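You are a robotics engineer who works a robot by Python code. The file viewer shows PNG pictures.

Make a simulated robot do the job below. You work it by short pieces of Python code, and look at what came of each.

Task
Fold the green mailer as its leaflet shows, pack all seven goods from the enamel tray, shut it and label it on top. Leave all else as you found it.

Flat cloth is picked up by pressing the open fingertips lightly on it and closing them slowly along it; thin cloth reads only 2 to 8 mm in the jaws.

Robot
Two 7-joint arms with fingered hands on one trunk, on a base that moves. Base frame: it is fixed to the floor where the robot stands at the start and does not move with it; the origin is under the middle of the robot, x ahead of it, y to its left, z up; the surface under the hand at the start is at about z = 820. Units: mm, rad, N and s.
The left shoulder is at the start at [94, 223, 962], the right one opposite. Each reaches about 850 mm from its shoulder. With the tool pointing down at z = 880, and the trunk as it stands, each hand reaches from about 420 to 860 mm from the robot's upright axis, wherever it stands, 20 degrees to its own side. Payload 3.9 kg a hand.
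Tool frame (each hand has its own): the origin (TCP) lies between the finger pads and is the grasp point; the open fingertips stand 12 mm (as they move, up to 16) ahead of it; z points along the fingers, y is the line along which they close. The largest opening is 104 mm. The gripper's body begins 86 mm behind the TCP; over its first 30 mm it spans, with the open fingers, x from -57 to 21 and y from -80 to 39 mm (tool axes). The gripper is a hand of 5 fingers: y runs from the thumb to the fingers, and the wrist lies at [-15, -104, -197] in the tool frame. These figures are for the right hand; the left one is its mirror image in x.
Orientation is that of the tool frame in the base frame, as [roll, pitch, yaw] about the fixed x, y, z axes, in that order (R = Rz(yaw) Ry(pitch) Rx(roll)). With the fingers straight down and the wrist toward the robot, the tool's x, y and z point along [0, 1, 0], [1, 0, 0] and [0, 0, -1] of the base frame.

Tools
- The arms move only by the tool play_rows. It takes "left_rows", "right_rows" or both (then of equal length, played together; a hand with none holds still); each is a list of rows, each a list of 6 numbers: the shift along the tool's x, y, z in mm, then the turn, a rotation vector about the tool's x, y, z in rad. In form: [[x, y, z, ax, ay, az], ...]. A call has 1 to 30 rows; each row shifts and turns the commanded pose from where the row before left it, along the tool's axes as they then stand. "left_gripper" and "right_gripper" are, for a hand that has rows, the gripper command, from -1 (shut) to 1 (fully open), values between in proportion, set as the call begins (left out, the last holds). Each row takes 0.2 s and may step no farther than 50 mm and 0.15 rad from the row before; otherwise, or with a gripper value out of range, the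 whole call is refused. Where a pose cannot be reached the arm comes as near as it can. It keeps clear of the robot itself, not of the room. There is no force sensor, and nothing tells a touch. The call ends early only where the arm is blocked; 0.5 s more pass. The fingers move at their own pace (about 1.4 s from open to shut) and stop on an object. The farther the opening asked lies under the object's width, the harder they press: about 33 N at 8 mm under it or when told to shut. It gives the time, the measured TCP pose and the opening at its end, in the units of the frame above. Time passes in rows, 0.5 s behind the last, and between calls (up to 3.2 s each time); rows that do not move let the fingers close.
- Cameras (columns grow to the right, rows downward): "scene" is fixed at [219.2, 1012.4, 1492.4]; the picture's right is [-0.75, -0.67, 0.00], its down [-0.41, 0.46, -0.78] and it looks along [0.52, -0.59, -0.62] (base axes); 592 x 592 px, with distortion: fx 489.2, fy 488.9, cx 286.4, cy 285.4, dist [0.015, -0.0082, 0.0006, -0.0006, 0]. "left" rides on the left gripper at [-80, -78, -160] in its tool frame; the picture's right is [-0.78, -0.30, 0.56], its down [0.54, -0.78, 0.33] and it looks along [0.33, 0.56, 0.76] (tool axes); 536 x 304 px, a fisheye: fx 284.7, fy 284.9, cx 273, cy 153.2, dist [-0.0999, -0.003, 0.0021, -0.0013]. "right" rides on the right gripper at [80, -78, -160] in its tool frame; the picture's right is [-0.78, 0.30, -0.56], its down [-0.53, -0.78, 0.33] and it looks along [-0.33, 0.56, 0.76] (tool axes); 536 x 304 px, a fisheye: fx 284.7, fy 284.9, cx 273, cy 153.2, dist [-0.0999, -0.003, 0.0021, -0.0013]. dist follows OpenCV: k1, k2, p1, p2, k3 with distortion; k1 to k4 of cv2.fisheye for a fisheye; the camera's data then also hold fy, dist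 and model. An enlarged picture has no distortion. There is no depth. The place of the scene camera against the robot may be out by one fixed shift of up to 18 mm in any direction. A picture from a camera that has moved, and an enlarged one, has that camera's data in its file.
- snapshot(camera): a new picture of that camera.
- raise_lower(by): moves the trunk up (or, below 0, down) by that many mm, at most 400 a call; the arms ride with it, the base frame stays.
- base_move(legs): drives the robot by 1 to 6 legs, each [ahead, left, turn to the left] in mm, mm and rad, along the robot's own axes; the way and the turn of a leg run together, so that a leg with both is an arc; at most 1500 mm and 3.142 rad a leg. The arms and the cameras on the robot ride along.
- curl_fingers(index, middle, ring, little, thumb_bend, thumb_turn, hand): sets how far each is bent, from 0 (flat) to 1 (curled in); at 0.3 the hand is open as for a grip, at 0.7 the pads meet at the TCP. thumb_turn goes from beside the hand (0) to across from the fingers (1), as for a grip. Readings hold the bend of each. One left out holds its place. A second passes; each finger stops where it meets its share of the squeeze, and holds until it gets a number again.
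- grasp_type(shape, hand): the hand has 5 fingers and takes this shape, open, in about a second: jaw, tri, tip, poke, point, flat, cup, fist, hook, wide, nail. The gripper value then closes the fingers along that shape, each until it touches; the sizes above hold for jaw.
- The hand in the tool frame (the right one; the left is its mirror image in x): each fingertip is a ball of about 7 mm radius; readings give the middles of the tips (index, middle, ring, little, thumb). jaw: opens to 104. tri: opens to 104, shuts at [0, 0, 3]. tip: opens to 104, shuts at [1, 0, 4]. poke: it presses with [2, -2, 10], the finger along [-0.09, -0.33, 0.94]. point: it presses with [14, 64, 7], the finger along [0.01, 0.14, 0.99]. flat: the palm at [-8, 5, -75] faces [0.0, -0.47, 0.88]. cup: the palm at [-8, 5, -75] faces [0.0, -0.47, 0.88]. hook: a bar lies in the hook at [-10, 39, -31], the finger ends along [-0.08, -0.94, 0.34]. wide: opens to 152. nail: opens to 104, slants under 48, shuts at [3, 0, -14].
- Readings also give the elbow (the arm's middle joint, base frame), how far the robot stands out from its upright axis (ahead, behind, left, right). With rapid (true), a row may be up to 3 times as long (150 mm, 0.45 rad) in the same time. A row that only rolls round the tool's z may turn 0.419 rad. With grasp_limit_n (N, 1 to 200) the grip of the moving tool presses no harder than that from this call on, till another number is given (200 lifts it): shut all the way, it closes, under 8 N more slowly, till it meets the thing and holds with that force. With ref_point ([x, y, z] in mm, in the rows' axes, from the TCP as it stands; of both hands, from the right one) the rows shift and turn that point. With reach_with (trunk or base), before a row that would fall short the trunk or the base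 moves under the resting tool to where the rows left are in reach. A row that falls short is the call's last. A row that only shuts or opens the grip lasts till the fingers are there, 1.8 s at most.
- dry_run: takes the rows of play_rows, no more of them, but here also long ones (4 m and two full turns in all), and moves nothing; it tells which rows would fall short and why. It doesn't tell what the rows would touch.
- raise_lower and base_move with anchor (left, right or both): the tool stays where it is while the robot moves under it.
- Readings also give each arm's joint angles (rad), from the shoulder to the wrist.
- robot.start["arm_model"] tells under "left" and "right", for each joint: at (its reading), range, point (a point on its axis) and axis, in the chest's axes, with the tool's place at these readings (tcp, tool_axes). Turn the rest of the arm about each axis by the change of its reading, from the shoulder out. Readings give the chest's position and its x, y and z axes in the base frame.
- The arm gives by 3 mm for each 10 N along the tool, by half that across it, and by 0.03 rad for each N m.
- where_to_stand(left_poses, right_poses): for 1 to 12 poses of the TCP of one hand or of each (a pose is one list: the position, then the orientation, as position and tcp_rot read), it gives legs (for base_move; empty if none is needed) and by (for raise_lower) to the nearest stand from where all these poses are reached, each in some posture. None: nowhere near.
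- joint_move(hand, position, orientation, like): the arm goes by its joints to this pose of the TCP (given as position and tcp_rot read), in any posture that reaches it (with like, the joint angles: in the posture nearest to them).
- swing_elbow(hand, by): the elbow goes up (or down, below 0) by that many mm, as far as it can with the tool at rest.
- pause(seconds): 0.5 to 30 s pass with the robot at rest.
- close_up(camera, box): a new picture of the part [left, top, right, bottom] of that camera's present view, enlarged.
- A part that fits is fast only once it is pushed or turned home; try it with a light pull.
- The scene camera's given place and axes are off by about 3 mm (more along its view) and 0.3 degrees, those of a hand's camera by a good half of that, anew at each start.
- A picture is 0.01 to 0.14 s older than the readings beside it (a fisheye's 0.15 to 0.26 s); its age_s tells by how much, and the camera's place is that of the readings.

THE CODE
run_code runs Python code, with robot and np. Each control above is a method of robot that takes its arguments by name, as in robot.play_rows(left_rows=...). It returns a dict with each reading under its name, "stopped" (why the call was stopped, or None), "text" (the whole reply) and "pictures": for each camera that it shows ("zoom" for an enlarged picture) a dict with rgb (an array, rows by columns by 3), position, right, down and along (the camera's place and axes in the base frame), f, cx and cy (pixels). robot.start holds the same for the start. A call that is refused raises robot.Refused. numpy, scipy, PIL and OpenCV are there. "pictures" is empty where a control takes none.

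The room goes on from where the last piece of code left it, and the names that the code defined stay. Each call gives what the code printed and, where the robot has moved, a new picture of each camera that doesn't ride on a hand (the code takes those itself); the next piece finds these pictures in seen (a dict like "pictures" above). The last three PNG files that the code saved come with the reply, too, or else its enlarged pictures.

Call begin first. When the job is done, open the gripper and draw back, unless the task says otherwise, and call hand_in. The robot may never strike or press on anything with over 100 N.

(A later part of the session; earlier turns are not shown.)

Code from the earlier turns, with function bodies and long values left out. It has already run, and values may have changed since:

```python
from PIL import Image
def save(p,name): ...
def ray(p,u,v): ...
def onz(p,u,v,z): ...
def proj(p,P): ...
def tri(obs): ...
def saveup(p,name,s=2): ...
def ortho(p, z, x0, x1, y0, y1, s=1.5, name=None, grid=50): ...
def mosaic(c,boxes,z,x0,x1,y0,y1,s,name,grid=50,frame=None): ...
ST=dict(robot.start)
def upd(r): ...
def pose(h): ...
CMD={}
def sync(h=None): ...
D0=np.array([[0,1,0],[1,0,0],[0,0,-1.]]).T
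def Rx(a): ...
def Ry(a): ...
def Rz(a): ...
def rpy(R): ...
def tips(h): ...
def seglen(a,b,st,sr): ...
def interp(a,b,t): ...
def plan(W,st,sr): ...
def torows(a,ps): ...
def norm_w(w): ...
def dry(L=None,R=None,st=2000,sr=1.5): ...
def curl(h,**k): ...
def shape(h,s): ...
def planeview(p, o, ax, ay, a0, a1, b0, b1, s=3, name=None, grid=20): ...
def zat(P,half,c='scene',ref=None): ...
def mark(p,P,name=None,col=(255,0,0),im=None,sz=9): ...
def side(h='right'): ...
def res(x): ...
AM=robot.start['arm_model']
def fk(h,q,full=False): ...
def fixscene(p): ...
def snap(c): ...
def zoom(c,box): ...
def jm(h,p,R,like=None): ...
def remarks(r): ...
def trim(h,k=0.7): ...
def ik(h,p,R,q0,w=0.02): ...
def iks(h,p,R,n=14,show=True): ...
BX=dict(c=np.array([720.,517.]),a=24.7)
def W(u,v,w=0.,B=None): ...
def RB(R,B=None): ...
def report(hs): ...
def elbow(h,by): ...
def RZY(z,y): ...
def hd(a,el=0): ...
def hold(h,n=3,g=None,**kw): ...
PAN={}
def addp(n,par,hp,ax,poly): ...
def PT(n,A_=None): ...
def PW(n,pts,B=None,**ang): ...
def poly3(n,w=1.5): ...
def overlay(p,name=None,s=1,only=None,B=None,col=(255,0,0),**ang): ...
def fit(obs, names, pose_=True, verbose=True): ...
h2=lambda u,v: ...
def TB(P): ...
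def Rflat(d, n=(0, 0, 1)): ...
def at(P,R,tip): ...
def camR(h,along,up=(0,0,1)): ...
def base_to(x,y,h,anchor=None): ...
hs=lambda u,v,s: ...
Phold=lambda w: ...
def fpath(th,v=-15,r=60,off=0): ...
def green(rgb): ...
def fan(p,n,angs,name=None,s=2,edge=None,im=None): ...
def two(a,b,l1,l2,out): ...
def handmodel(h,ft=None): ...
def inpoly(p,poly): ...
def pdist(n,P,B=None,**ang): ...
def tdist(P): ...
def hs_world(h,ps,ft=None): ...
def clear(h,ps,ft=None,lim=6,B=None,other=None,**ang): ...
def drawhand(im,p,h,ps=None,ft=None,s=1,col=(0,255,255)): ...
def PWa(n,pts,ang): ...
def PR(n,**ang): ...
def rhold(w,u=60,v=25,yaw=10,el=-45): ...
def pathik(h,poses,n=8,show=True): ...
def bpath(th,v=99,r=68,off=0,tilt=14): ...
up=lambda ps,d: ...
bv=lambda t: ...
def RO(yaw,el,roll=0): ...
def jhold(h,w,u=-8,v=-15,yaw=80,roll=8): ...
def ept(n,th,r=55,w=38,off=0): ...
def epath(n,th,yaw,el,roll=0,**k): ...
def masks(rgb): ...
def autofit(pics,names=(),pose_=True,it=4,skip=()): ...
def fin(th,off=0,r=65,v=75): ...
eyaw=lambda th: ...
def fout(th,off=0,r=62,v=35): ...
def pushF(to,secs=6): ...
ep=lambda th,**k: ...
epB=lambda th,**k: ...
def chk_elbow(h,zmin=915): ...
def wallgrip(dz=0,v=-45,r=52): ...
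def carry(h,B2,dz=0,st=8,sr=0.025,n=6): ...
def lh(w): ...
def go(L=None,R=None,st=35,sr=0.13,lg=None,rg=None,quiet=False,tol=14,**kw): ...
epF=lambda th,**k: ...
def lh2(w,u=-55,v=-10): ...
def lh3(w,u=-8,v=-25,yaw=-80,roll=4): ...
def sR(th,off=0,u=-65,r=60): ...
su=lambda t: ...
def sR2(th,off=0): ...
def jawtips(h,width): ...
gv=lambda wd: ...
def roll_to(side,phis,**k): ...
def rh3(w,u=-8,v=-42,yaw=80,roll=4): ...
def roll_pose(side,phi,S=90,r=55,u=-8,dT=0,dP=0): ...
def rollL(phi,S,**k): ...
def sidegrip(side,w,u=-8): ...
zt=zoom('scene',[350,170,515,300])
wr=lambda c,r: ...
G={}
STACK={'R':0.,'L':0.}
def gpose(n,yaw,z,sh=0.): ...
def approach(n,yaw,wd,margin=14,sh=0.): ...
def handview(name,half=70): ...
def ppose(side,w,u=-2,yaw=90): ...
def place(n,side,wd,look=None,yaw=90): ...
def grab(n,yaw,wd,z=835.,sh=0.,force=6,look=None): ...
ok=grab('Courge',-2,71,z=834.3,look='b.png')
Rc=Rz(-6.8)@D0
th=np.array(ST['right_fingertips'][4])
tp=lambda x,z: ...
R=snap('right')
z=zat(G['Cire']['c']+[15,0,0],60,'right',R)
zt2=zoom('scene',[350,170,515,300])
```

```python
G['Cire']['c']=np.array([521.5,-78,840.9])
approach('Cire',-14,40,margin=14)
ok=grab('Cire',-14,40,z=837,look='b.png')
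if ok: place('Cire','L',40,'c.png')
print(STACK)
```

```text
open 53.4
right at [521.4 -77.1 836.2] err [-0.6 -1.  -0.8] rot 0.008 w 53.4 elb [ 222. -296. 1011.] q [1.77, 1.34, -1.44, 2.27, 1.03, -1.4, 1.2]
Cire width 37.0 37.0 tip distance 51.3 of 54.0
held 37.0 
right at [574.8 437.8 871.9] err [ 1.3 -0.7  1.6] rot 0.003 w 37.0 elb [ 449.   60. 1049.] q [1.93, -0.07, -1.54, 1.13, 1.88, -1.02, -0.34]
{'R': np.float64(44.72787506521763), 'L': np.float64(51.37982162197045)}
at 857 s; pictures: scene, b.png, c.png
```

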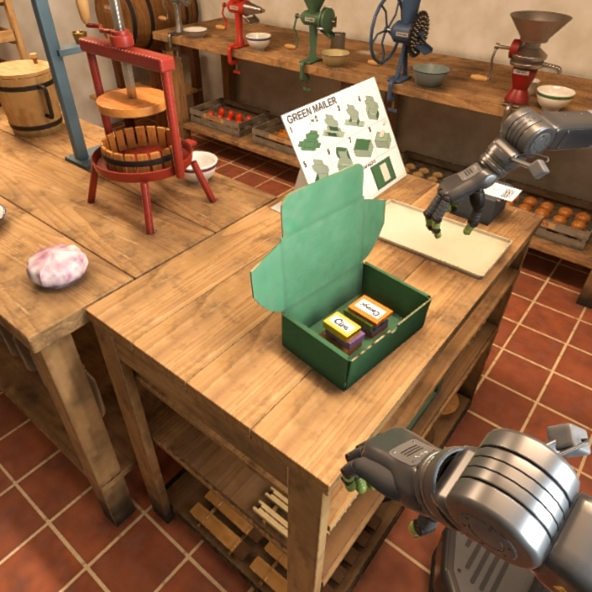

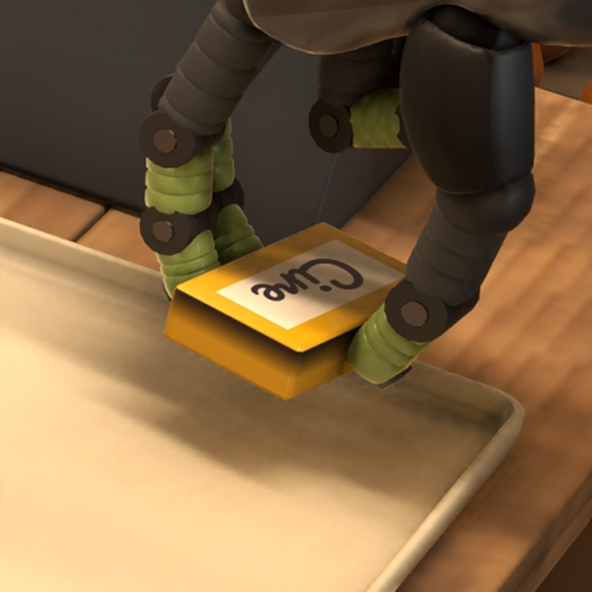

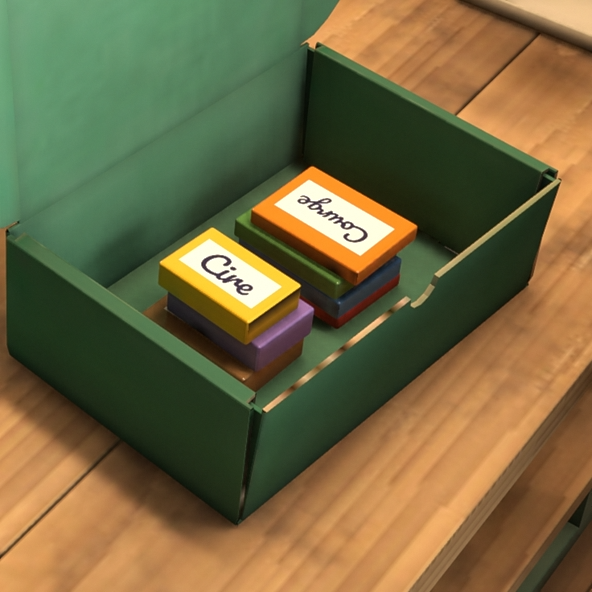

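```python
z2=zoom('scene',[220,140,480,400]); autofit([z2],['K','Lid']); overlay(z2,'a.png',s=1.6)
def dustpose(side,th,lead=13,r=19,h=82,beta=22,back=0):
    s=1 if side=='L' else -1; n='D'+side
    z=np.array([-np.sin(np.radians(beta)),-s*np.cos(np.radians(beta)),0]); Rl=RZY(z,(0,0,1))
    R=PR(n,**{n:th+lead})@Rl
    P=PW(n,(154+h,s*(106.5+r),1.5),**{n:th})
    return (P-R[:,2]*(3.3+back),R)
SH={h:jawtips(h,3) for h in('left','right')}
holdL=sidegrip('L',48,u=-25)
for th in(0,30,60,90,115):
    ld=13 if th else 0
    print(th,clear('right',dustpose('R',th,ld),SH['right'],lim=8,DR=th,other=(holdL,SH['left'])))
base_to(90,200,0.0)
dp=[dustpose('R',0,0,back=75),dustpose('R',0,0)]+[dustpose('R',t) for t in range(0,121,20)]
rs=pathik('right',dp,n=12); print(); pathik('left',[up(holdL,[0,0,100]),holdL]); print(ST['left_joint angles'],ST['right_joint angles'],pose('left')[0])
```

```text
fit c [573.  400.6] a -4.9 {'K': 86.1, 'Lid': -0.5} med res 0.8 315
0 Lid:ringT 7, DR:midT 0, DR:idxT 0, DR:thT 0, DR:ringT 1, DR:idx2 2, DR:litT 3, DR:lit2 4, DR:th2 5, DR:ring2 6, DR:mid2 6
30 Lid:ringT 4, Lid:midT 6, DR:midT -1, DR:ringT -1, DR:idxT 0, DR:thT 0, DR:th2 1, DR:litT 2, DR:idx2 5, DR:th1 5, DR:lit2 5, DR:ring2 7, DR:mid2 7
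60 Lid:ringT 4, Lid:midT 6, DR:midT -1, DR:ringT -1, DR:idxT 0, DR:thT 0, DR:th2 1, DR:litT 2, DR:idx2 5, DR:th1 5, DR:lit2 5, DR:ring2 7, DR:mid2 7
90 Lid:ringT 1, Lid:midT 4, Lid:litT 7, DR:midT -1, DR:ringT -1, DR:idxT 0, DR:thT 0, DR:th2 1, DR:litT 2, DR:idx2 5, DR:th1 5, DR:lit2 5, DR:ring2 7, DR:mid2 7
115 Lid:ringT -3, Lid:midT -0, Lid:ring2 0, Lid:litT 1, Lid:mid2 3, Lid:lit2 5, Lid:idxT 5, DR:midT -1, DR:ringT -1, DR:idxT 0, DR:thT 0, DR:th2 1, DR:litT 2, DR:idx2 5, DR:th1 5, DR:lit2 5, DR:ring2 7, DR:mid2 7
[] None [91.6, 201.4, -0.002]
True 0.13 [1.59, 0.22, -0.64, 0.93, 2.23, -1.88, -2.38] [2.27, -0.21, -1.74, 1.54, 0.9, -1.7, 0.53] [485.6 -81.8 954.2] [ 451.5   63.6 1145.1]
True 0.00 [2.18, 0.32, -2.14, 0.93, -2.86, -1.68, -2.99] [2.42, -0.24, -1.87, 1.54, -2.08, 1.57, -2.52] [ 464.2 -111.5 1112.6] [ 426.9   73.9 1181.7]
True 0.00 [2.18, 0.32, -2.14, 0.93, -2.86, -1.68, -2.99] [2.42, -0.24, -1.87, 1.54, -2.08, 1.57, -2.52] [ 464.2 -111.5 1112.6] [ 426.9   73.9 1181.7]
True 0.00 [2.18, 0.32, -2.14, 0.93, -2.86, -1.68, -2.99] [2.42, -0.24, -1.87, 1.54, -2.08, 1.57, -2.52] [ 464.2 -111.5 1112.6] [ 426.9   73.9 1181.7]
False 0.00 [1.95, 0.39, -1.58, 0.93, -0.17, 1.67, 0.4] [1.72, -0.25, -1.17, 1.52, -2.86, 1.99, 3.0] [ 474.1 -128.6 1051.3] [479.7  76.1 989.1]

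True 0.41 [-0.36, 2.15, 0.65, 1.52, -0.46, 1.45, 1.74] [-0.47, 2.11, 0.54, 1.63, -0.5, 1.23, 1.62] [ 287.4  690.9 1155.4] [ 296.9  698.8 1131.2]
True 0.35 [2.19, 1.14, -1.6, 1.52, -0.81, 1.65, 2.02] [1.91, 1.22, -1.53, 1.63, -0.92, 1.49, 1.92] [ 311.9  713.2 1064.2] [ 300.6  723.8 1021.8]
True 0.27 [1.96, 1.13, -1.28, 1.52, -0.9, 1.73, 2.09] [1.85, 1.21, -1.45, 1.63, -0.94, 1.51, 1.94] [ 323.3  711.6 1036.5] [ 301.7  723.6 1015.1]
[1.623, 2.281, -0.983, 2.138, 2.183, -1.279, -0.414] [2.293, 0.874, -1.677, 2.014, 1.731, -1.079, 0.403] [353.1 667.1 950.4]
at 858 s; pictures: scene, a.png
```

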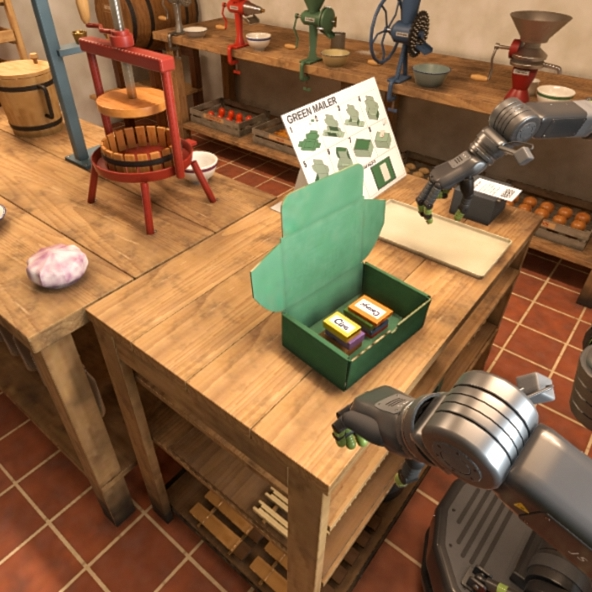

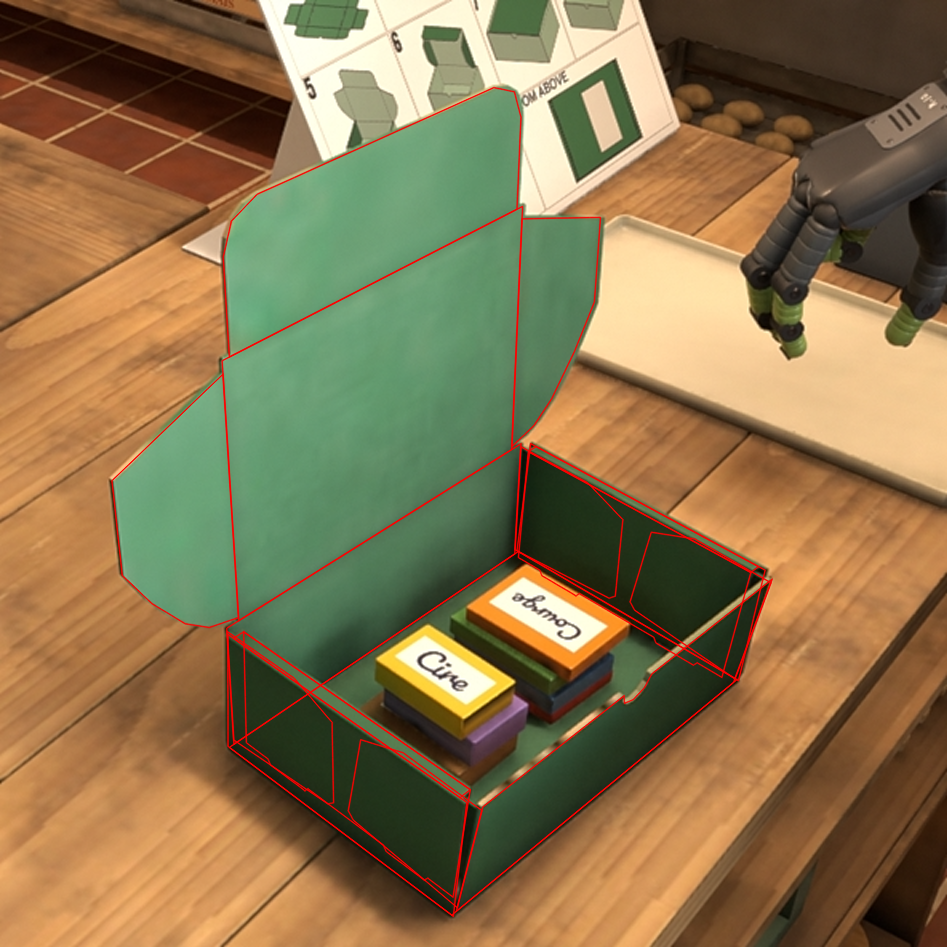

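```python
p=snap('scene'); saveup(p,'s.png',2)
z=zoom('scene',[200,120,500,420]); overlay(z,'z.png',2)
```

```text
at 858 s; pictures: s.png, z.png
```

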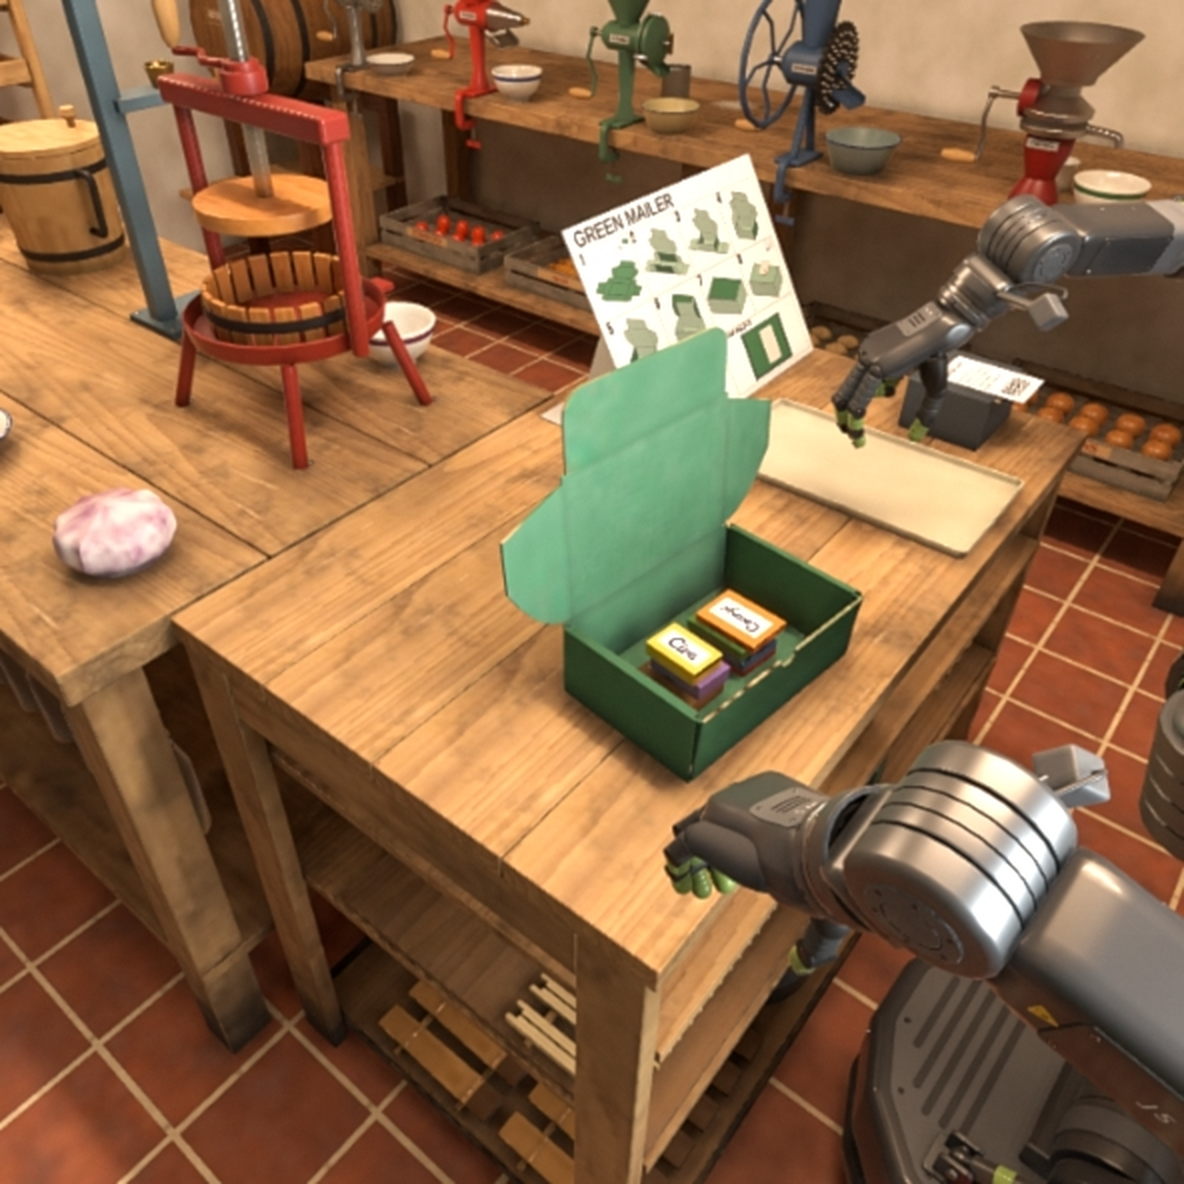

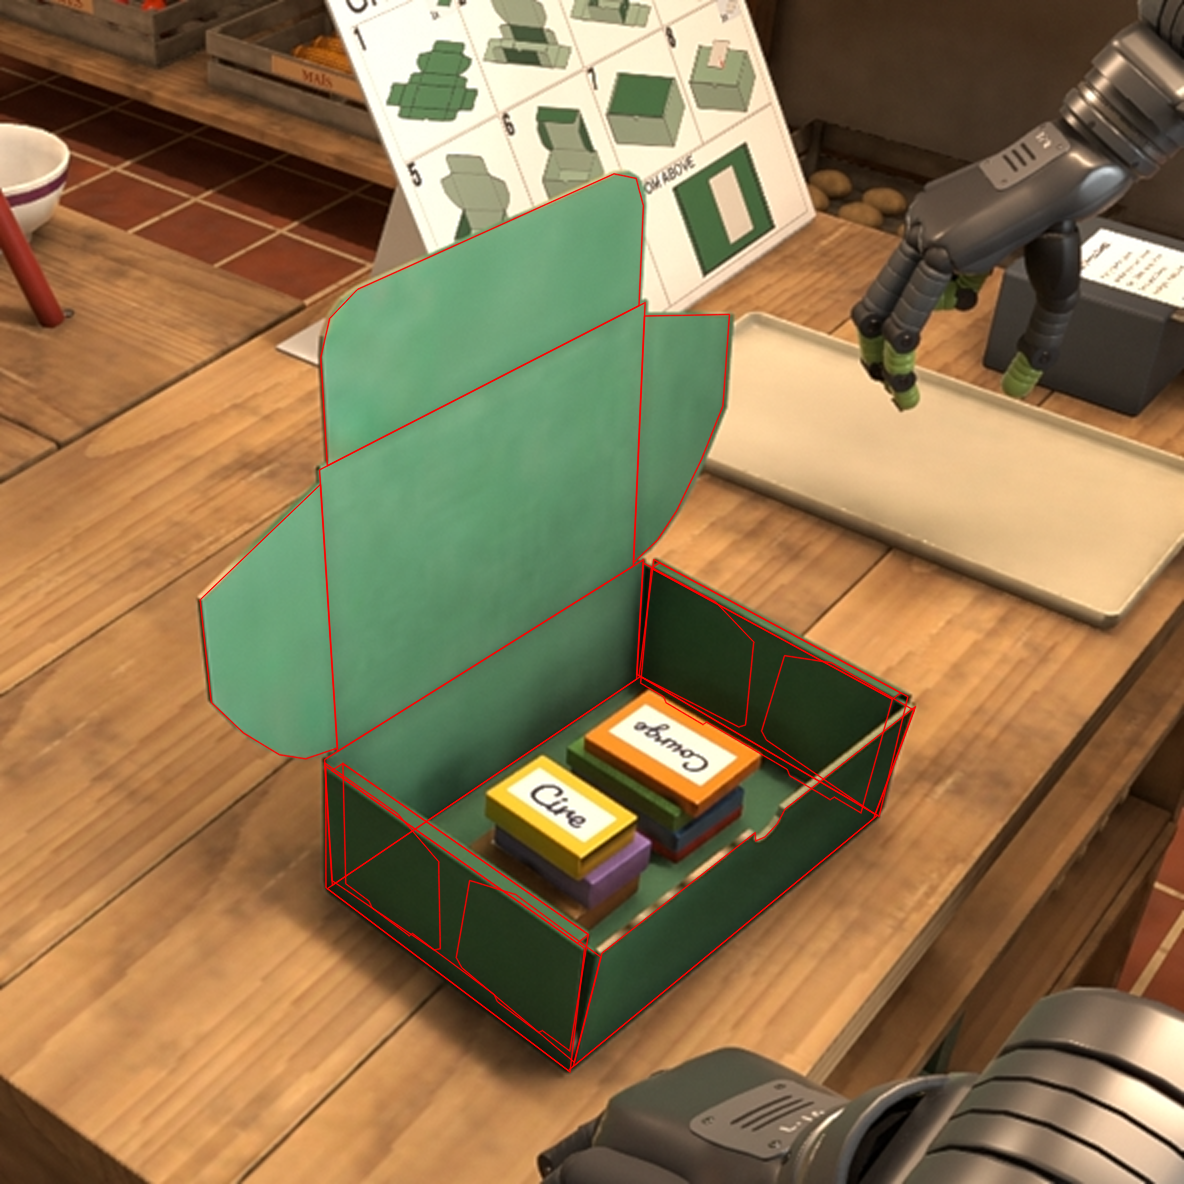

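```python
lh=sidegrip('L',48,u=-25)
print(lh[0], clear('left',lh,jawtips('left',40)))
print(clear('left',up(lh,(0,0,90)),jawtips('left',40)))
res=pathik('left',[up(lh,(0,0,90)),up(lh,(0,0,40)),lh])
for th,ld in [(0,0),(0,13),(30,15),(60,15),(90,15),(115,15),(120,15)]:
    ps=dustpose('R',th,ld,r=23)
    print(th,ld,ps[0],clear('right',ps,jawtips('right',3),other=(lh,jawtips('left',9)),DR=th))
print(PAN['DR']['poly'])
```

```text
[557.9 516.9 868. ] 

True 0.42 [-0.37, 2.14, 0.64, 1.54, -0.47, 1.42, 1.73] [-0.47, 2.12, 0.53, 1.63, -0.49, 1.22, 1.61] [ 287.6  692.4 1152.5] [ 297.   698.3 1132.3]
True 0.37 [2.17, 1.15, -1.6, 1.54, -0.82, 1.64, 2.01] [1.89, 1.22, -1.5, 1.63, -0.92, 1.49, 1.93] [ 310.4  714.8 1059.8] [ 300.9  723.8 1019.6]
True 0.29 [1.93, 1.14, -1.27, 1.54, -0.92, 1.72, 2.08] [1.88, 1.21, -1.48, 1.63, -0.93, 1.5, 1.93] [ 321.4  713.1 1031.5] [ 301.2  723.8 1018. ]
True 0.23 [2.65, -0.12, 2.29, 1.54, 0.98, 1.77, 0.55] [2.48, -0.13, 2.3, 1.63, 1.09, 1.65, 0.39] [ 393.8  398.8 1242.9] [ 430.2  395.4 1201.4]
0 0 [649.4 261.  981.8] DR:midT 0, DR:idxT 0, DR:thT 0, DR:ringT 1, DR:idx2 2, DR:litT 3, DR:lit2 4, DR:th2 5
0 13 [648.8 261.1 981.9] DR:midT -1, DR:ringT -1, DR:idxT 0, DR:thT 0, DR:th2 1, DR:litT 2, DR:idx2 5, DR:lit2 5
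30 15 [636.2 266.1 982.9] DR:midT -2, DR:ringT -1, DR:thT 0, DR:idxT 0, DR:th2 1, DR:litT 2, DR:lit2 5, DR:th1 5, DR:idx2 5
60 15 [627.9 276.7 983.6] DR:midT -2, DR:ringT -1, DR:thT 0, DR:idxT 0, DR:th2 1, DR:litT 2, DR:lit2 5, DR:th1 5, DR:idx2 5
90 15 [626.  290.  983.8] Lid:ringT 5, DR:midT -2, DR:ringT -1, DR:thT 0, DR:idxT 0, DR:th2 1, DR:litT 2, DR:lit2 5, DR:th1 5, DR:idx2 5
115 15 [629.6 300.6 983.6] Lid:ringT 1, Lid:midT 3, Lid:ring2 3, Lid:litT 4, Lid:mid2 6, DR:midT -2, DR:ringT -1, DR:thT 0, DR:idxT 0, DR:th2 1, DR:litT 2, DR:lit2 5, DR:th1 5, DR:idx2 5
120 15 [630.9 302.5 983.5] Lid:ringT -0, Lid:ring2 1, Lid:midT 2, Lid:litT 2, Lid:mid2 3, Lid:lit2 6, DR:midT -2, DR:ringT -1, DR:thT 0, DR:idxT 0, DR:th2 1, DR:litT 2, DR:lit2 5, DR:th1 5, DR:idx2 5
[[ 296.  -106.5]
 [ 272.  -175.5]
 [ 220.  -175.5]
 [ 195.  -160. ]
 [ 172.  -141. ]
 [ 161.  -126. ]
 [ 156.  -106.5]]
at 858 s; pictures: none, as the robot has not moved
```

```python
sync()
go(L=[up(CMD['left'],(0,0,60))])
jm('left',*up(lh,(0,0,90)),like=[2.17,1.15,-1.6,1.54,-0.82,1.64,2.01])
go(R=[up(CMD['right'],(-20,0,50))])
shape('right','jaw'); hold('right',3,gv(44),grasp_limit_n=200)
ap=dustpose('R',0,0,r=23,back=85); print(ap[0])
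res=pathik('right',[ap]+[dustpose('R',t,l,r=23) for t,l in [(0,0),(0,13),(30,15),(60,15),(90,15),(118,15)]],n=14)
```

```text
left at [ 354.7  666.2 1010.3] err [ 1.6 -0.9 -0.1] rot 0.000 w 49.5 elb [  -4.  692. 1065.] q [1.55, 2.22, -0.75, 2.03, 2.25, -1.42, -0.34]
[] None
[558.2 517.2 958.4] [2.189, 1.159, -1.578, 1.55, -0.82, 1.649, 2.035]
right at [ 553.6   91.  1000.1] err [ 1.4 -0.1 -1.6] rot 0.000 w 48.1 elb [ 360. -259. 1124.] q [2.39, 0.87, -1.59, 2.0, 1.84, -1.19, 0.41]
[ 645.1  182.3 1013.6]
True 0.12 [1.61, 0.25, -0.63, 0.97, 2.26, -1.89, -2.34] [2.3, -0.21, -1.72, 1.55, 0.93, -1.72, 0.54] [489.1 -92.6 948.6] [ 453.    65.2 1144. ]
True 0.08 [1.58, 0.21, -0.53, 0.97, 2.18, -1.93, -2.31] [2.3, -0.21, -1.72, 1.55, 0.93, -1.72, 0.54] [489.9 -81.9 941. ] [ 453.    65.2 1144. ]
True 0.00 [2.22, 0.36, -2.14, 0.97, -2.86, -1.69, -2.98] [2.45, -0.25, -1.85, 1.55, -2.06, 1.58, -2.52] [ 462.9 -124.2 1113. ] [ 427.8   74.6 1179.9]
True 0.00 [2.22, 0.36, -2.14, 0.97, -2.86, -1.69, -2.98] [2.45, -0.25, -1.85, 1.55, -2.06, 1.58, -2.52] [ 462.8 -124.2 1113. ] [ 427.8   74.6 1179.9]
True 0.00 [2.22, 0.36, -2.14, 0.97, -2.86, -1.69, -2.98] [2.45, -0.25, -1.85, 1.55, -2.06, 1.58, -2.52] [ 462.8 -124.2 1113. ] [ 427.8   74.6 1179.9]
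at 868 s; pictures: scene
```

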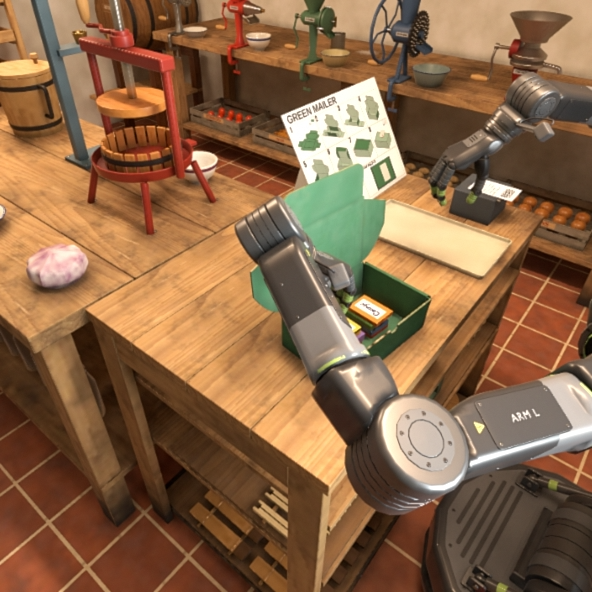

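```python
def jpath(h,q1,ft=None,n=9,**ang):
    q0=np.array(ST[h+'_joint angles'])
    for t in np.linspace(0,1,n):
        q=q0*(1-t)+np.array(q1)*t; p,R,J=fk(h,q,True); P,r,N=hs_world(h,(p,R),ft)
        print('%.2f'%t,np.round(p),'elb',np.round(J[3]),'hand xmax %.0f zmin %.0f'%((P[:,0]+r).max(),(P[:,2]-r).min()),clear(h,(p,R),ft,lim=30,**ang))
ap2=up(ap,(-30,-20,40))
q1,e=ik('right',ap2[0],ap2[1],np.array([1.61,0.25,-0.63,0.97,2.26,-1.89,-2.34])); print(q1,e)
jpath('right',q1)
```

```text
[ 1.6  0.3 -0.6  1.1  2.4 -1.8 -2.2] 0.06709331487055324
0.00 [ 552.   88. 1002.] elb [ 362. -261. 1122.] hand xmax 614 zmin 990 
0.12 [ 561.   95. 1011.] elb [ 385. -246. 1113.] hand xmax 620 zmin 999 
0.25 [ 569.  105. 1020.] elb [ 407. -229. 1100.] hand xmax 623 zmin 1007 
0.38 [ 577.  116. 1029.] elb [ 427. -213. 1083.] hand xmax 622 zmin 1015 
0.50 [ 586.  128. 1035.] elb [ 444. -195. 1063.] hand xmax 644 zmin 1023 
0.62 [ 594.  140. 1041.] elb [ 459. -177. 1040.] hand xmax 673 zmin 1029 
0.75 [ 601.  151. 1046.] elb [ 471. -159. 1014.] hand xmax 704 zmin 1032 
0.88 [ 608.  160. 1050.] elb [ 479. -140.  987.] hand xmax 736 zmin 1037 
1.00 [ 615.  162. 1054.] elb [ 483. -121.  958.] hand xmax 766 zmin 1010
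at 868 s; pictures: none, as the robot has not moved
```

```python
jm('right',*ap2,like=q1)
go(L=[up(lh,(0,0,30)),lh],lg=gv(44),st=20)
hold('left',6,-1,grasp_limit_n=200); report(['left'])
go(R=[ap],st=20)
p=snap('scene'); saveup(p,'s.png',2)
pr=snap('right'); overlay(pr,'r.png',2)
```

```text
[] None
[ 615.4  162.9 1053.4] [2.279, 0.504, -2.004, 1.131, 0.194, 1.646, 0.281]
left at [558.1 516.5 867.8] err [ 0.2 -0.4 -0.2] rot 0.002 w 44.1 elb [ 298.  725. 1024.] q [2.02, 1.23, -1.62, 1.66, -0.89, 1.48, 1.94]
left at [558.1 516.6 867.9] err [ 0.2 -0.3 -0.1] rot 0.005 w 2.0 elb [ 301.  727. 1026.] q [2.02, 1.23, -1.62, 1.65, -0.89, 1.48, 1.93]
right at [ 646.1  182.5 1013.8] err [1.  0.2 0.2] rot 0.008 w 43.0 elb [ 463. -130. 1099.] q [2.17, 0.4, -2.0, 0.97, 0.16, 1.68, 0.24]
at 877 s; pictures: scene, s.png, r.png
```

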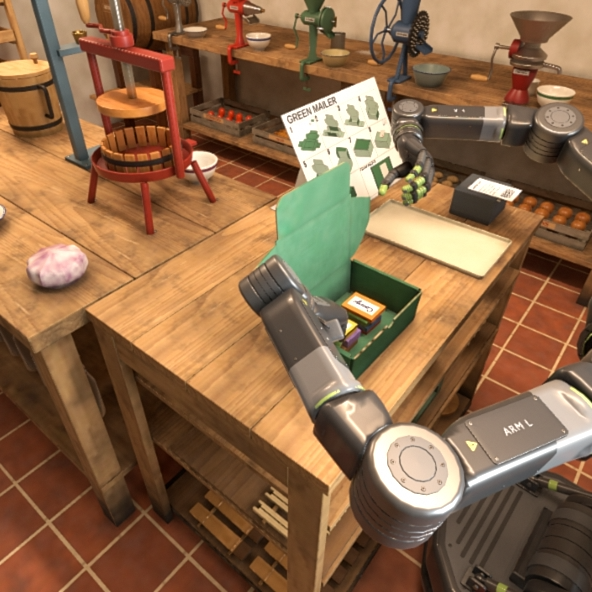

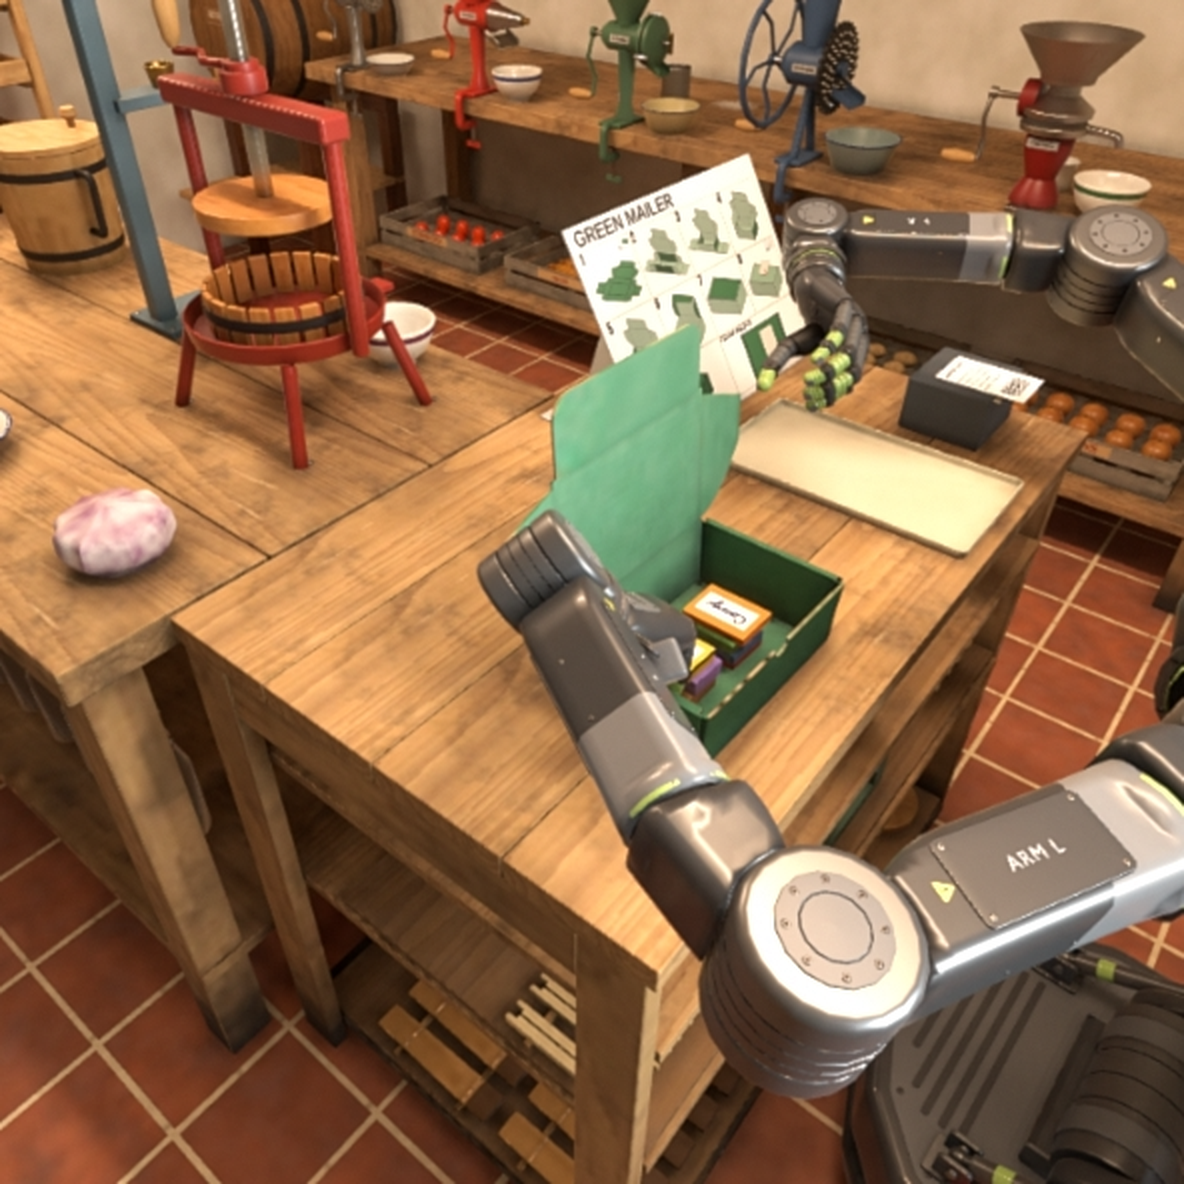

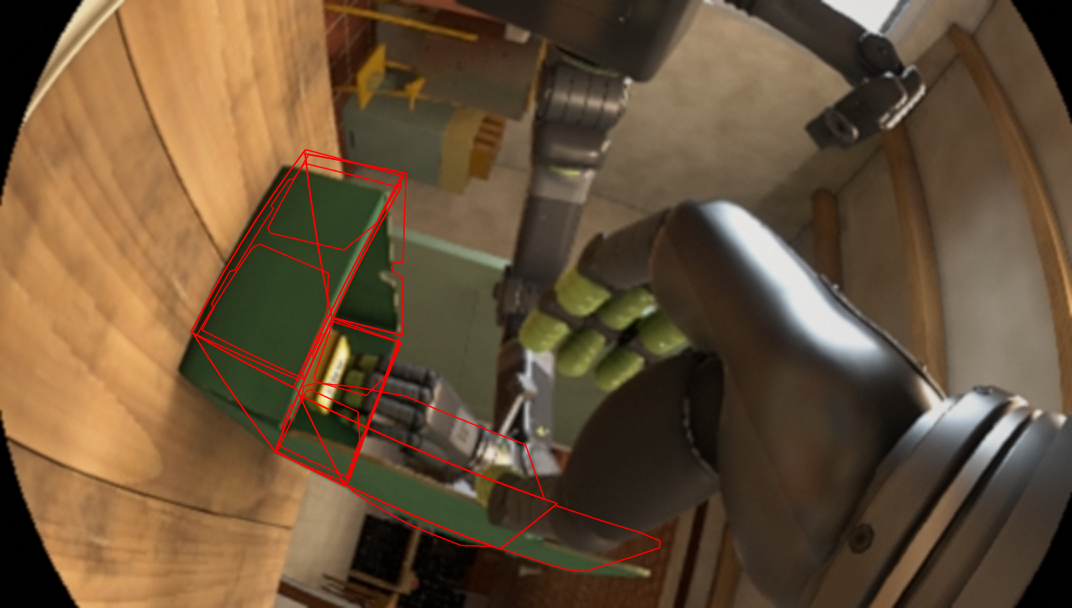

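```python
z=zoom('scene',[220,140,480,400])
BX.update(c=np.array([585.,400.]),a=1.0)
autofit([z],['K','Lid'])
overlay(z,'z.png',2)
print(ST['left_fingertips'])
def follow(h,poses,q=None):
    lo,hi=np.array(AM[h]['range']).T; q=np.array(q if q is not None else ST[h+'_joint angles'])
    for ps in poses:
        q,er=ik(h,np.array(ps[0],float),ps[1],q); print('%.1f'%er,'m %.2f'%np.minimum(q-lo,hi-q).min(),np.round(q,2).tolist(),np.round(fk(h,q,True)[2][3]))
follow('right',[dustpose('R',t,l,r=23) for t,l in [(0,0),(0,13),(30,15),(60,15),(90,15),(118,15)]])
print(AM['right']['range'])
```

```text
fit c [584.8 401.1] a 1.3 {'K': 87.4, 'Lid': -2.1} med res 0.6 212
[[-5.8, 9.2, 4.2], [12.6, 7.4, 4.4], [27.3, 5.6, -0.2], [43.0, 3.5, -12.2], [-1.2, -9.5, 1.9]]
1.3 m 0.03 [1.92, -0.07, -1.58, 0.25, -0.19, 1.98, 0.3] [ 496.   19. 1031.]
0.0 m 0.52 [1.88, 0.25, -1.44, 0.88, -0.33, 1.49, 0.5] [ 494.  -84. 1020.]
0.0 m 0.90 [1.85, 0.54, -1.38, 1.61, -0.82, 0.68, 1.16] [ 462. -176. 1012.]
0.2 m 0.54 [1.66, 0.42, -1.11, 1.94, -2.17, 0.91, 2.47] [ 477. -139.  959.]
0.1 m 0.10 [1.66, 0.08, -1.12, 1.91, -2.71, 1.54, 2.9] [498. -32. 954.]
12.4 m 0.00 [1.74, -0.22, -1.17, 1.54, -2.86, 1.9, 3.0] [488.  67. 982.]
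[[-1.15192, 2.96706], [-0.40143, 2.56563], [-2.56563, 2.56563], [0.03491, 2.51327], [-2.86234, 2.86234], [-2.00713, 2.00713], [-3.00197, 3.00197]]
at 877 s; pictures: z.png
```

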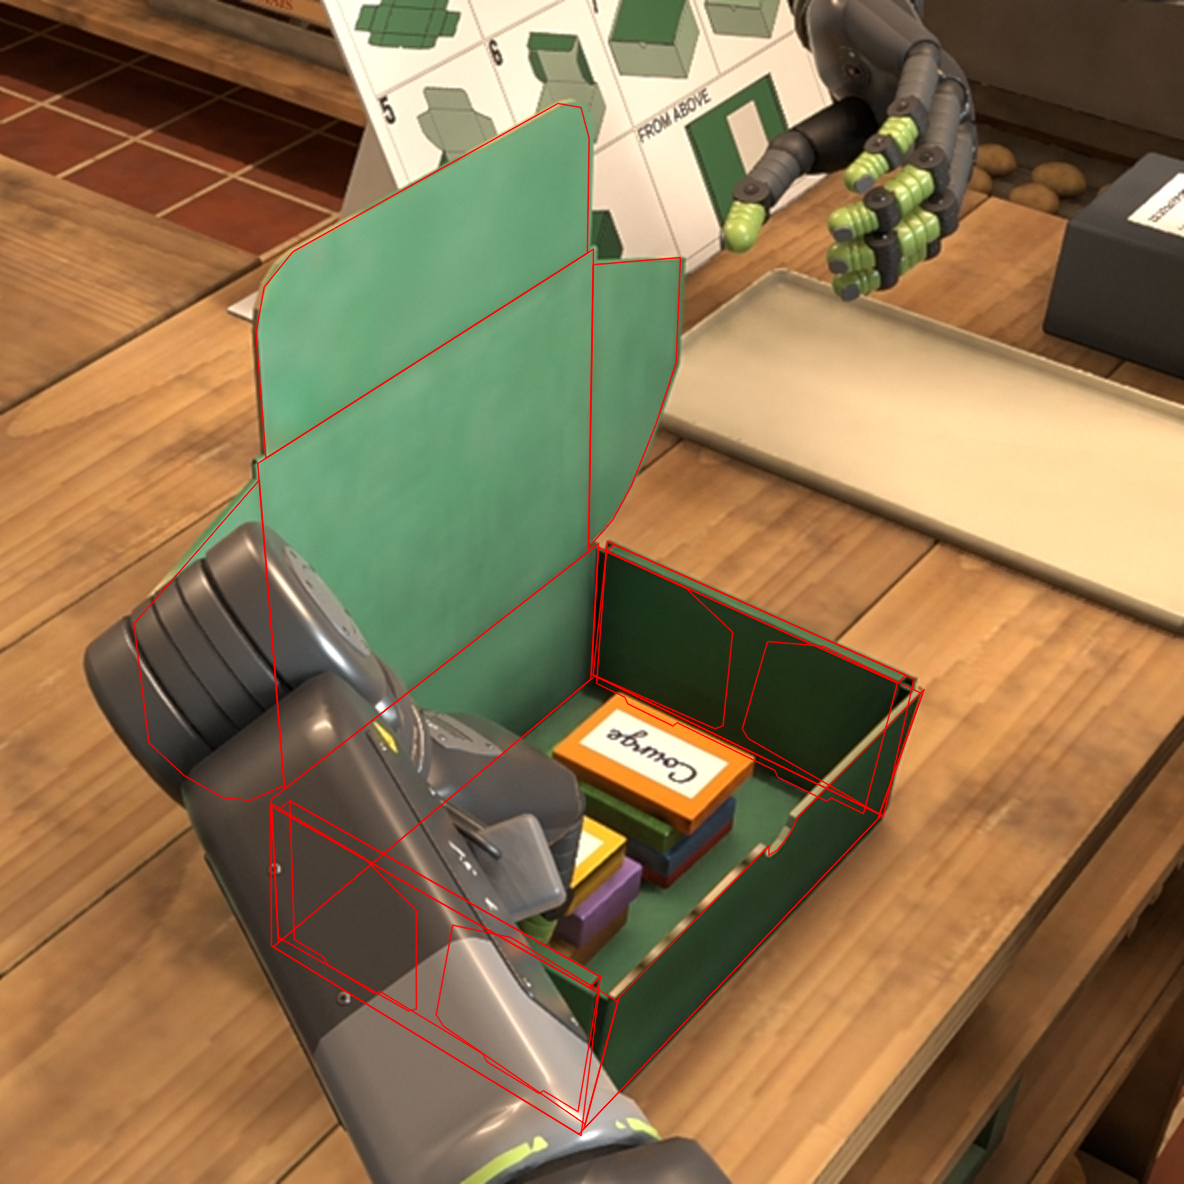

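```python
carry('left',dict(c=(571,400.0),a=-5.5),n=3)
z=zoom('scene',[220,140,480,400]); autofit([z],['K','Lid']); overlay(z,'z.png',2)
seq=[dustpose('R',t,l,r=23) for t,l in [(0,0),(0,13),(30,15),(60,15),(90,15),(118,15)]]
r=dry(R=seq)
```

```text
left at [558.4 517.9 867.5] err [ 0.4 -0.2 -0.5] rot 0.007 w 2.9 elb [ 310.  722. 1023.] q [2.0, 1.19, -1.61, 1.61, -0.86, 1.54, 1.83]
fit c [584.3 401.8] a 1.1 {'K': 87.4, 'Lid': -2.3} med res 0.6 202
every row is in reach
right fingertips at the last pose, as now bent (base frame): [[670.0, 329.0, 974.0], [676.0, 325.0, 990.0], [681.0, 324.0, 1005.0], [679.0, 329.0, 1025.0], [632.0, 284.0, 984.0]]
at 879 s; pictures: scene, z.png
```

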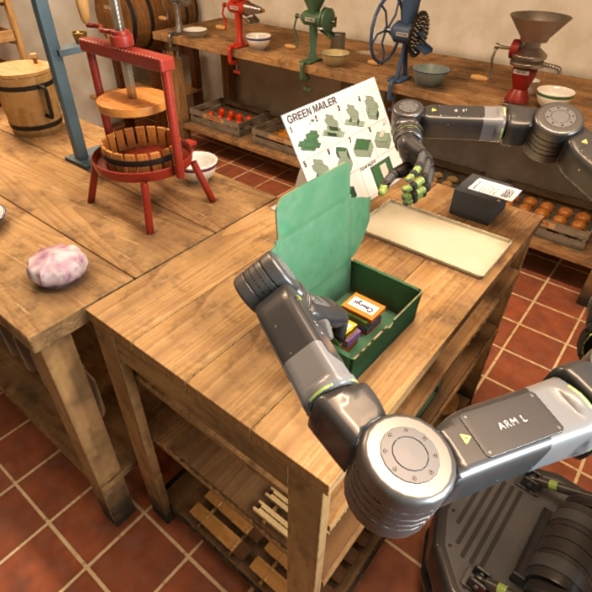

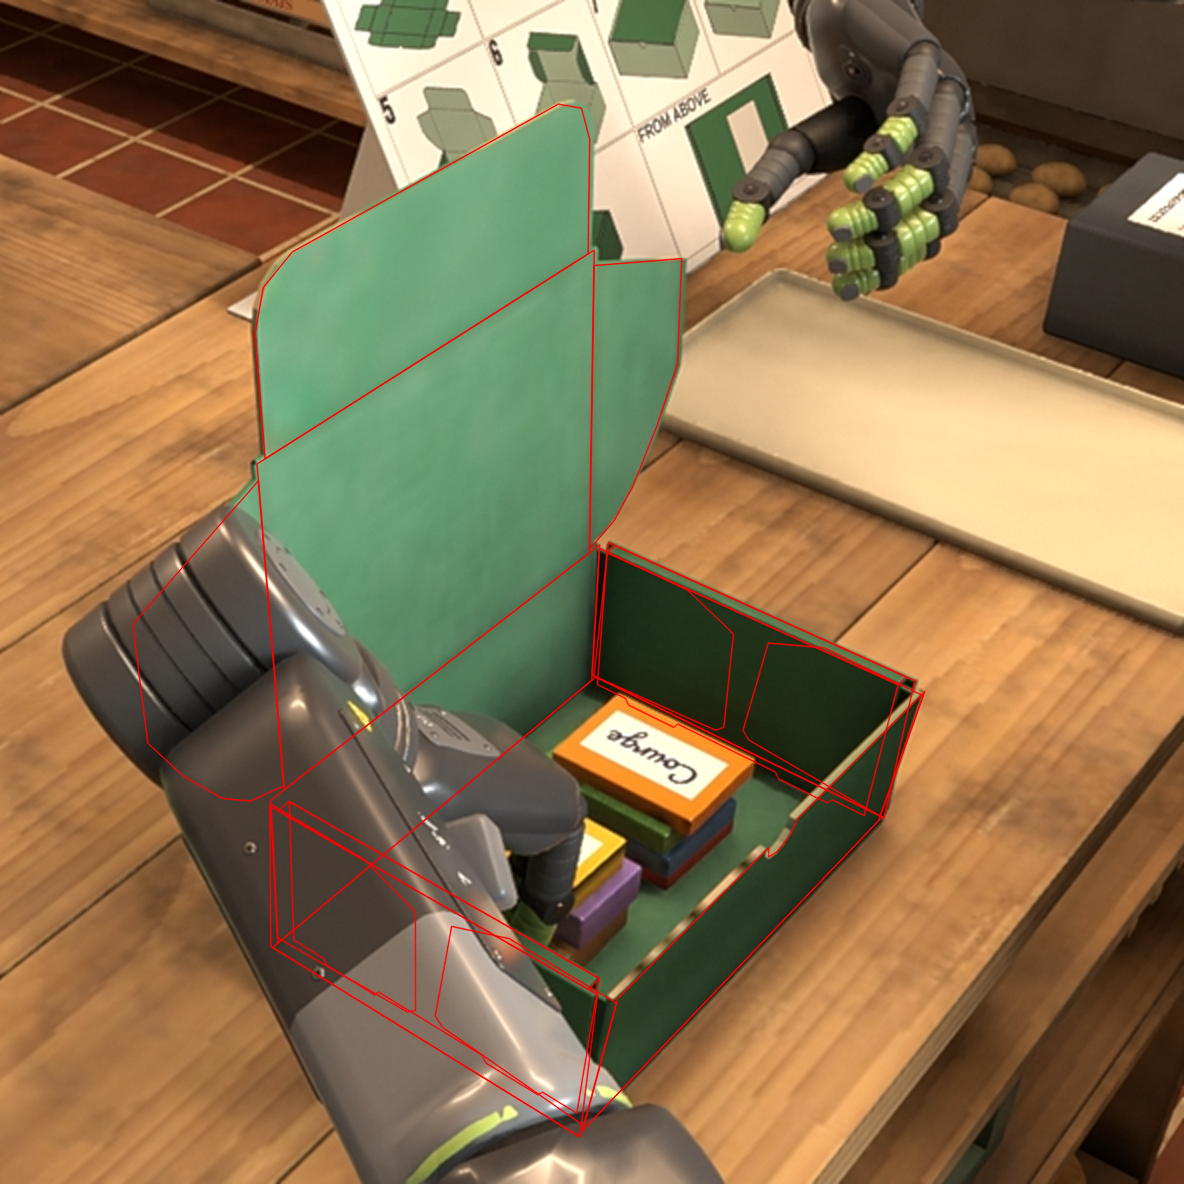

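```python
ap=dustpose('R',0,4,r=23,back=80)
go(R=[ap],st=15)
g0=dustpose('R',0,6,r=23)
go(R=[g0],st=15)
z=zat(g0[0],60); overlay(z,'z.png',1.5)
pr=snap('right'); overlay(pr,'r.png',2)
```

```text
right at [ 672.5  197.6 1012.3] err [0.  0.7 0.1] rot 0.005 w 43.0 elb [ 483.  -76. 1082.] q [2.09, 0.23, -1.97, 0.65, 0.16, 1.85, 0.26]
right at [673.1 270.2 980.1] err [-0.5 -0.8 -1.8] rot 0.009 w 43.0 elb [ 490.  -43. 1064.] q [2.04, 0.12, -1.95, 0.67, 0.14, 1.69, 0.25]
at 883 s; pictures: scene, z.png, r.png
```

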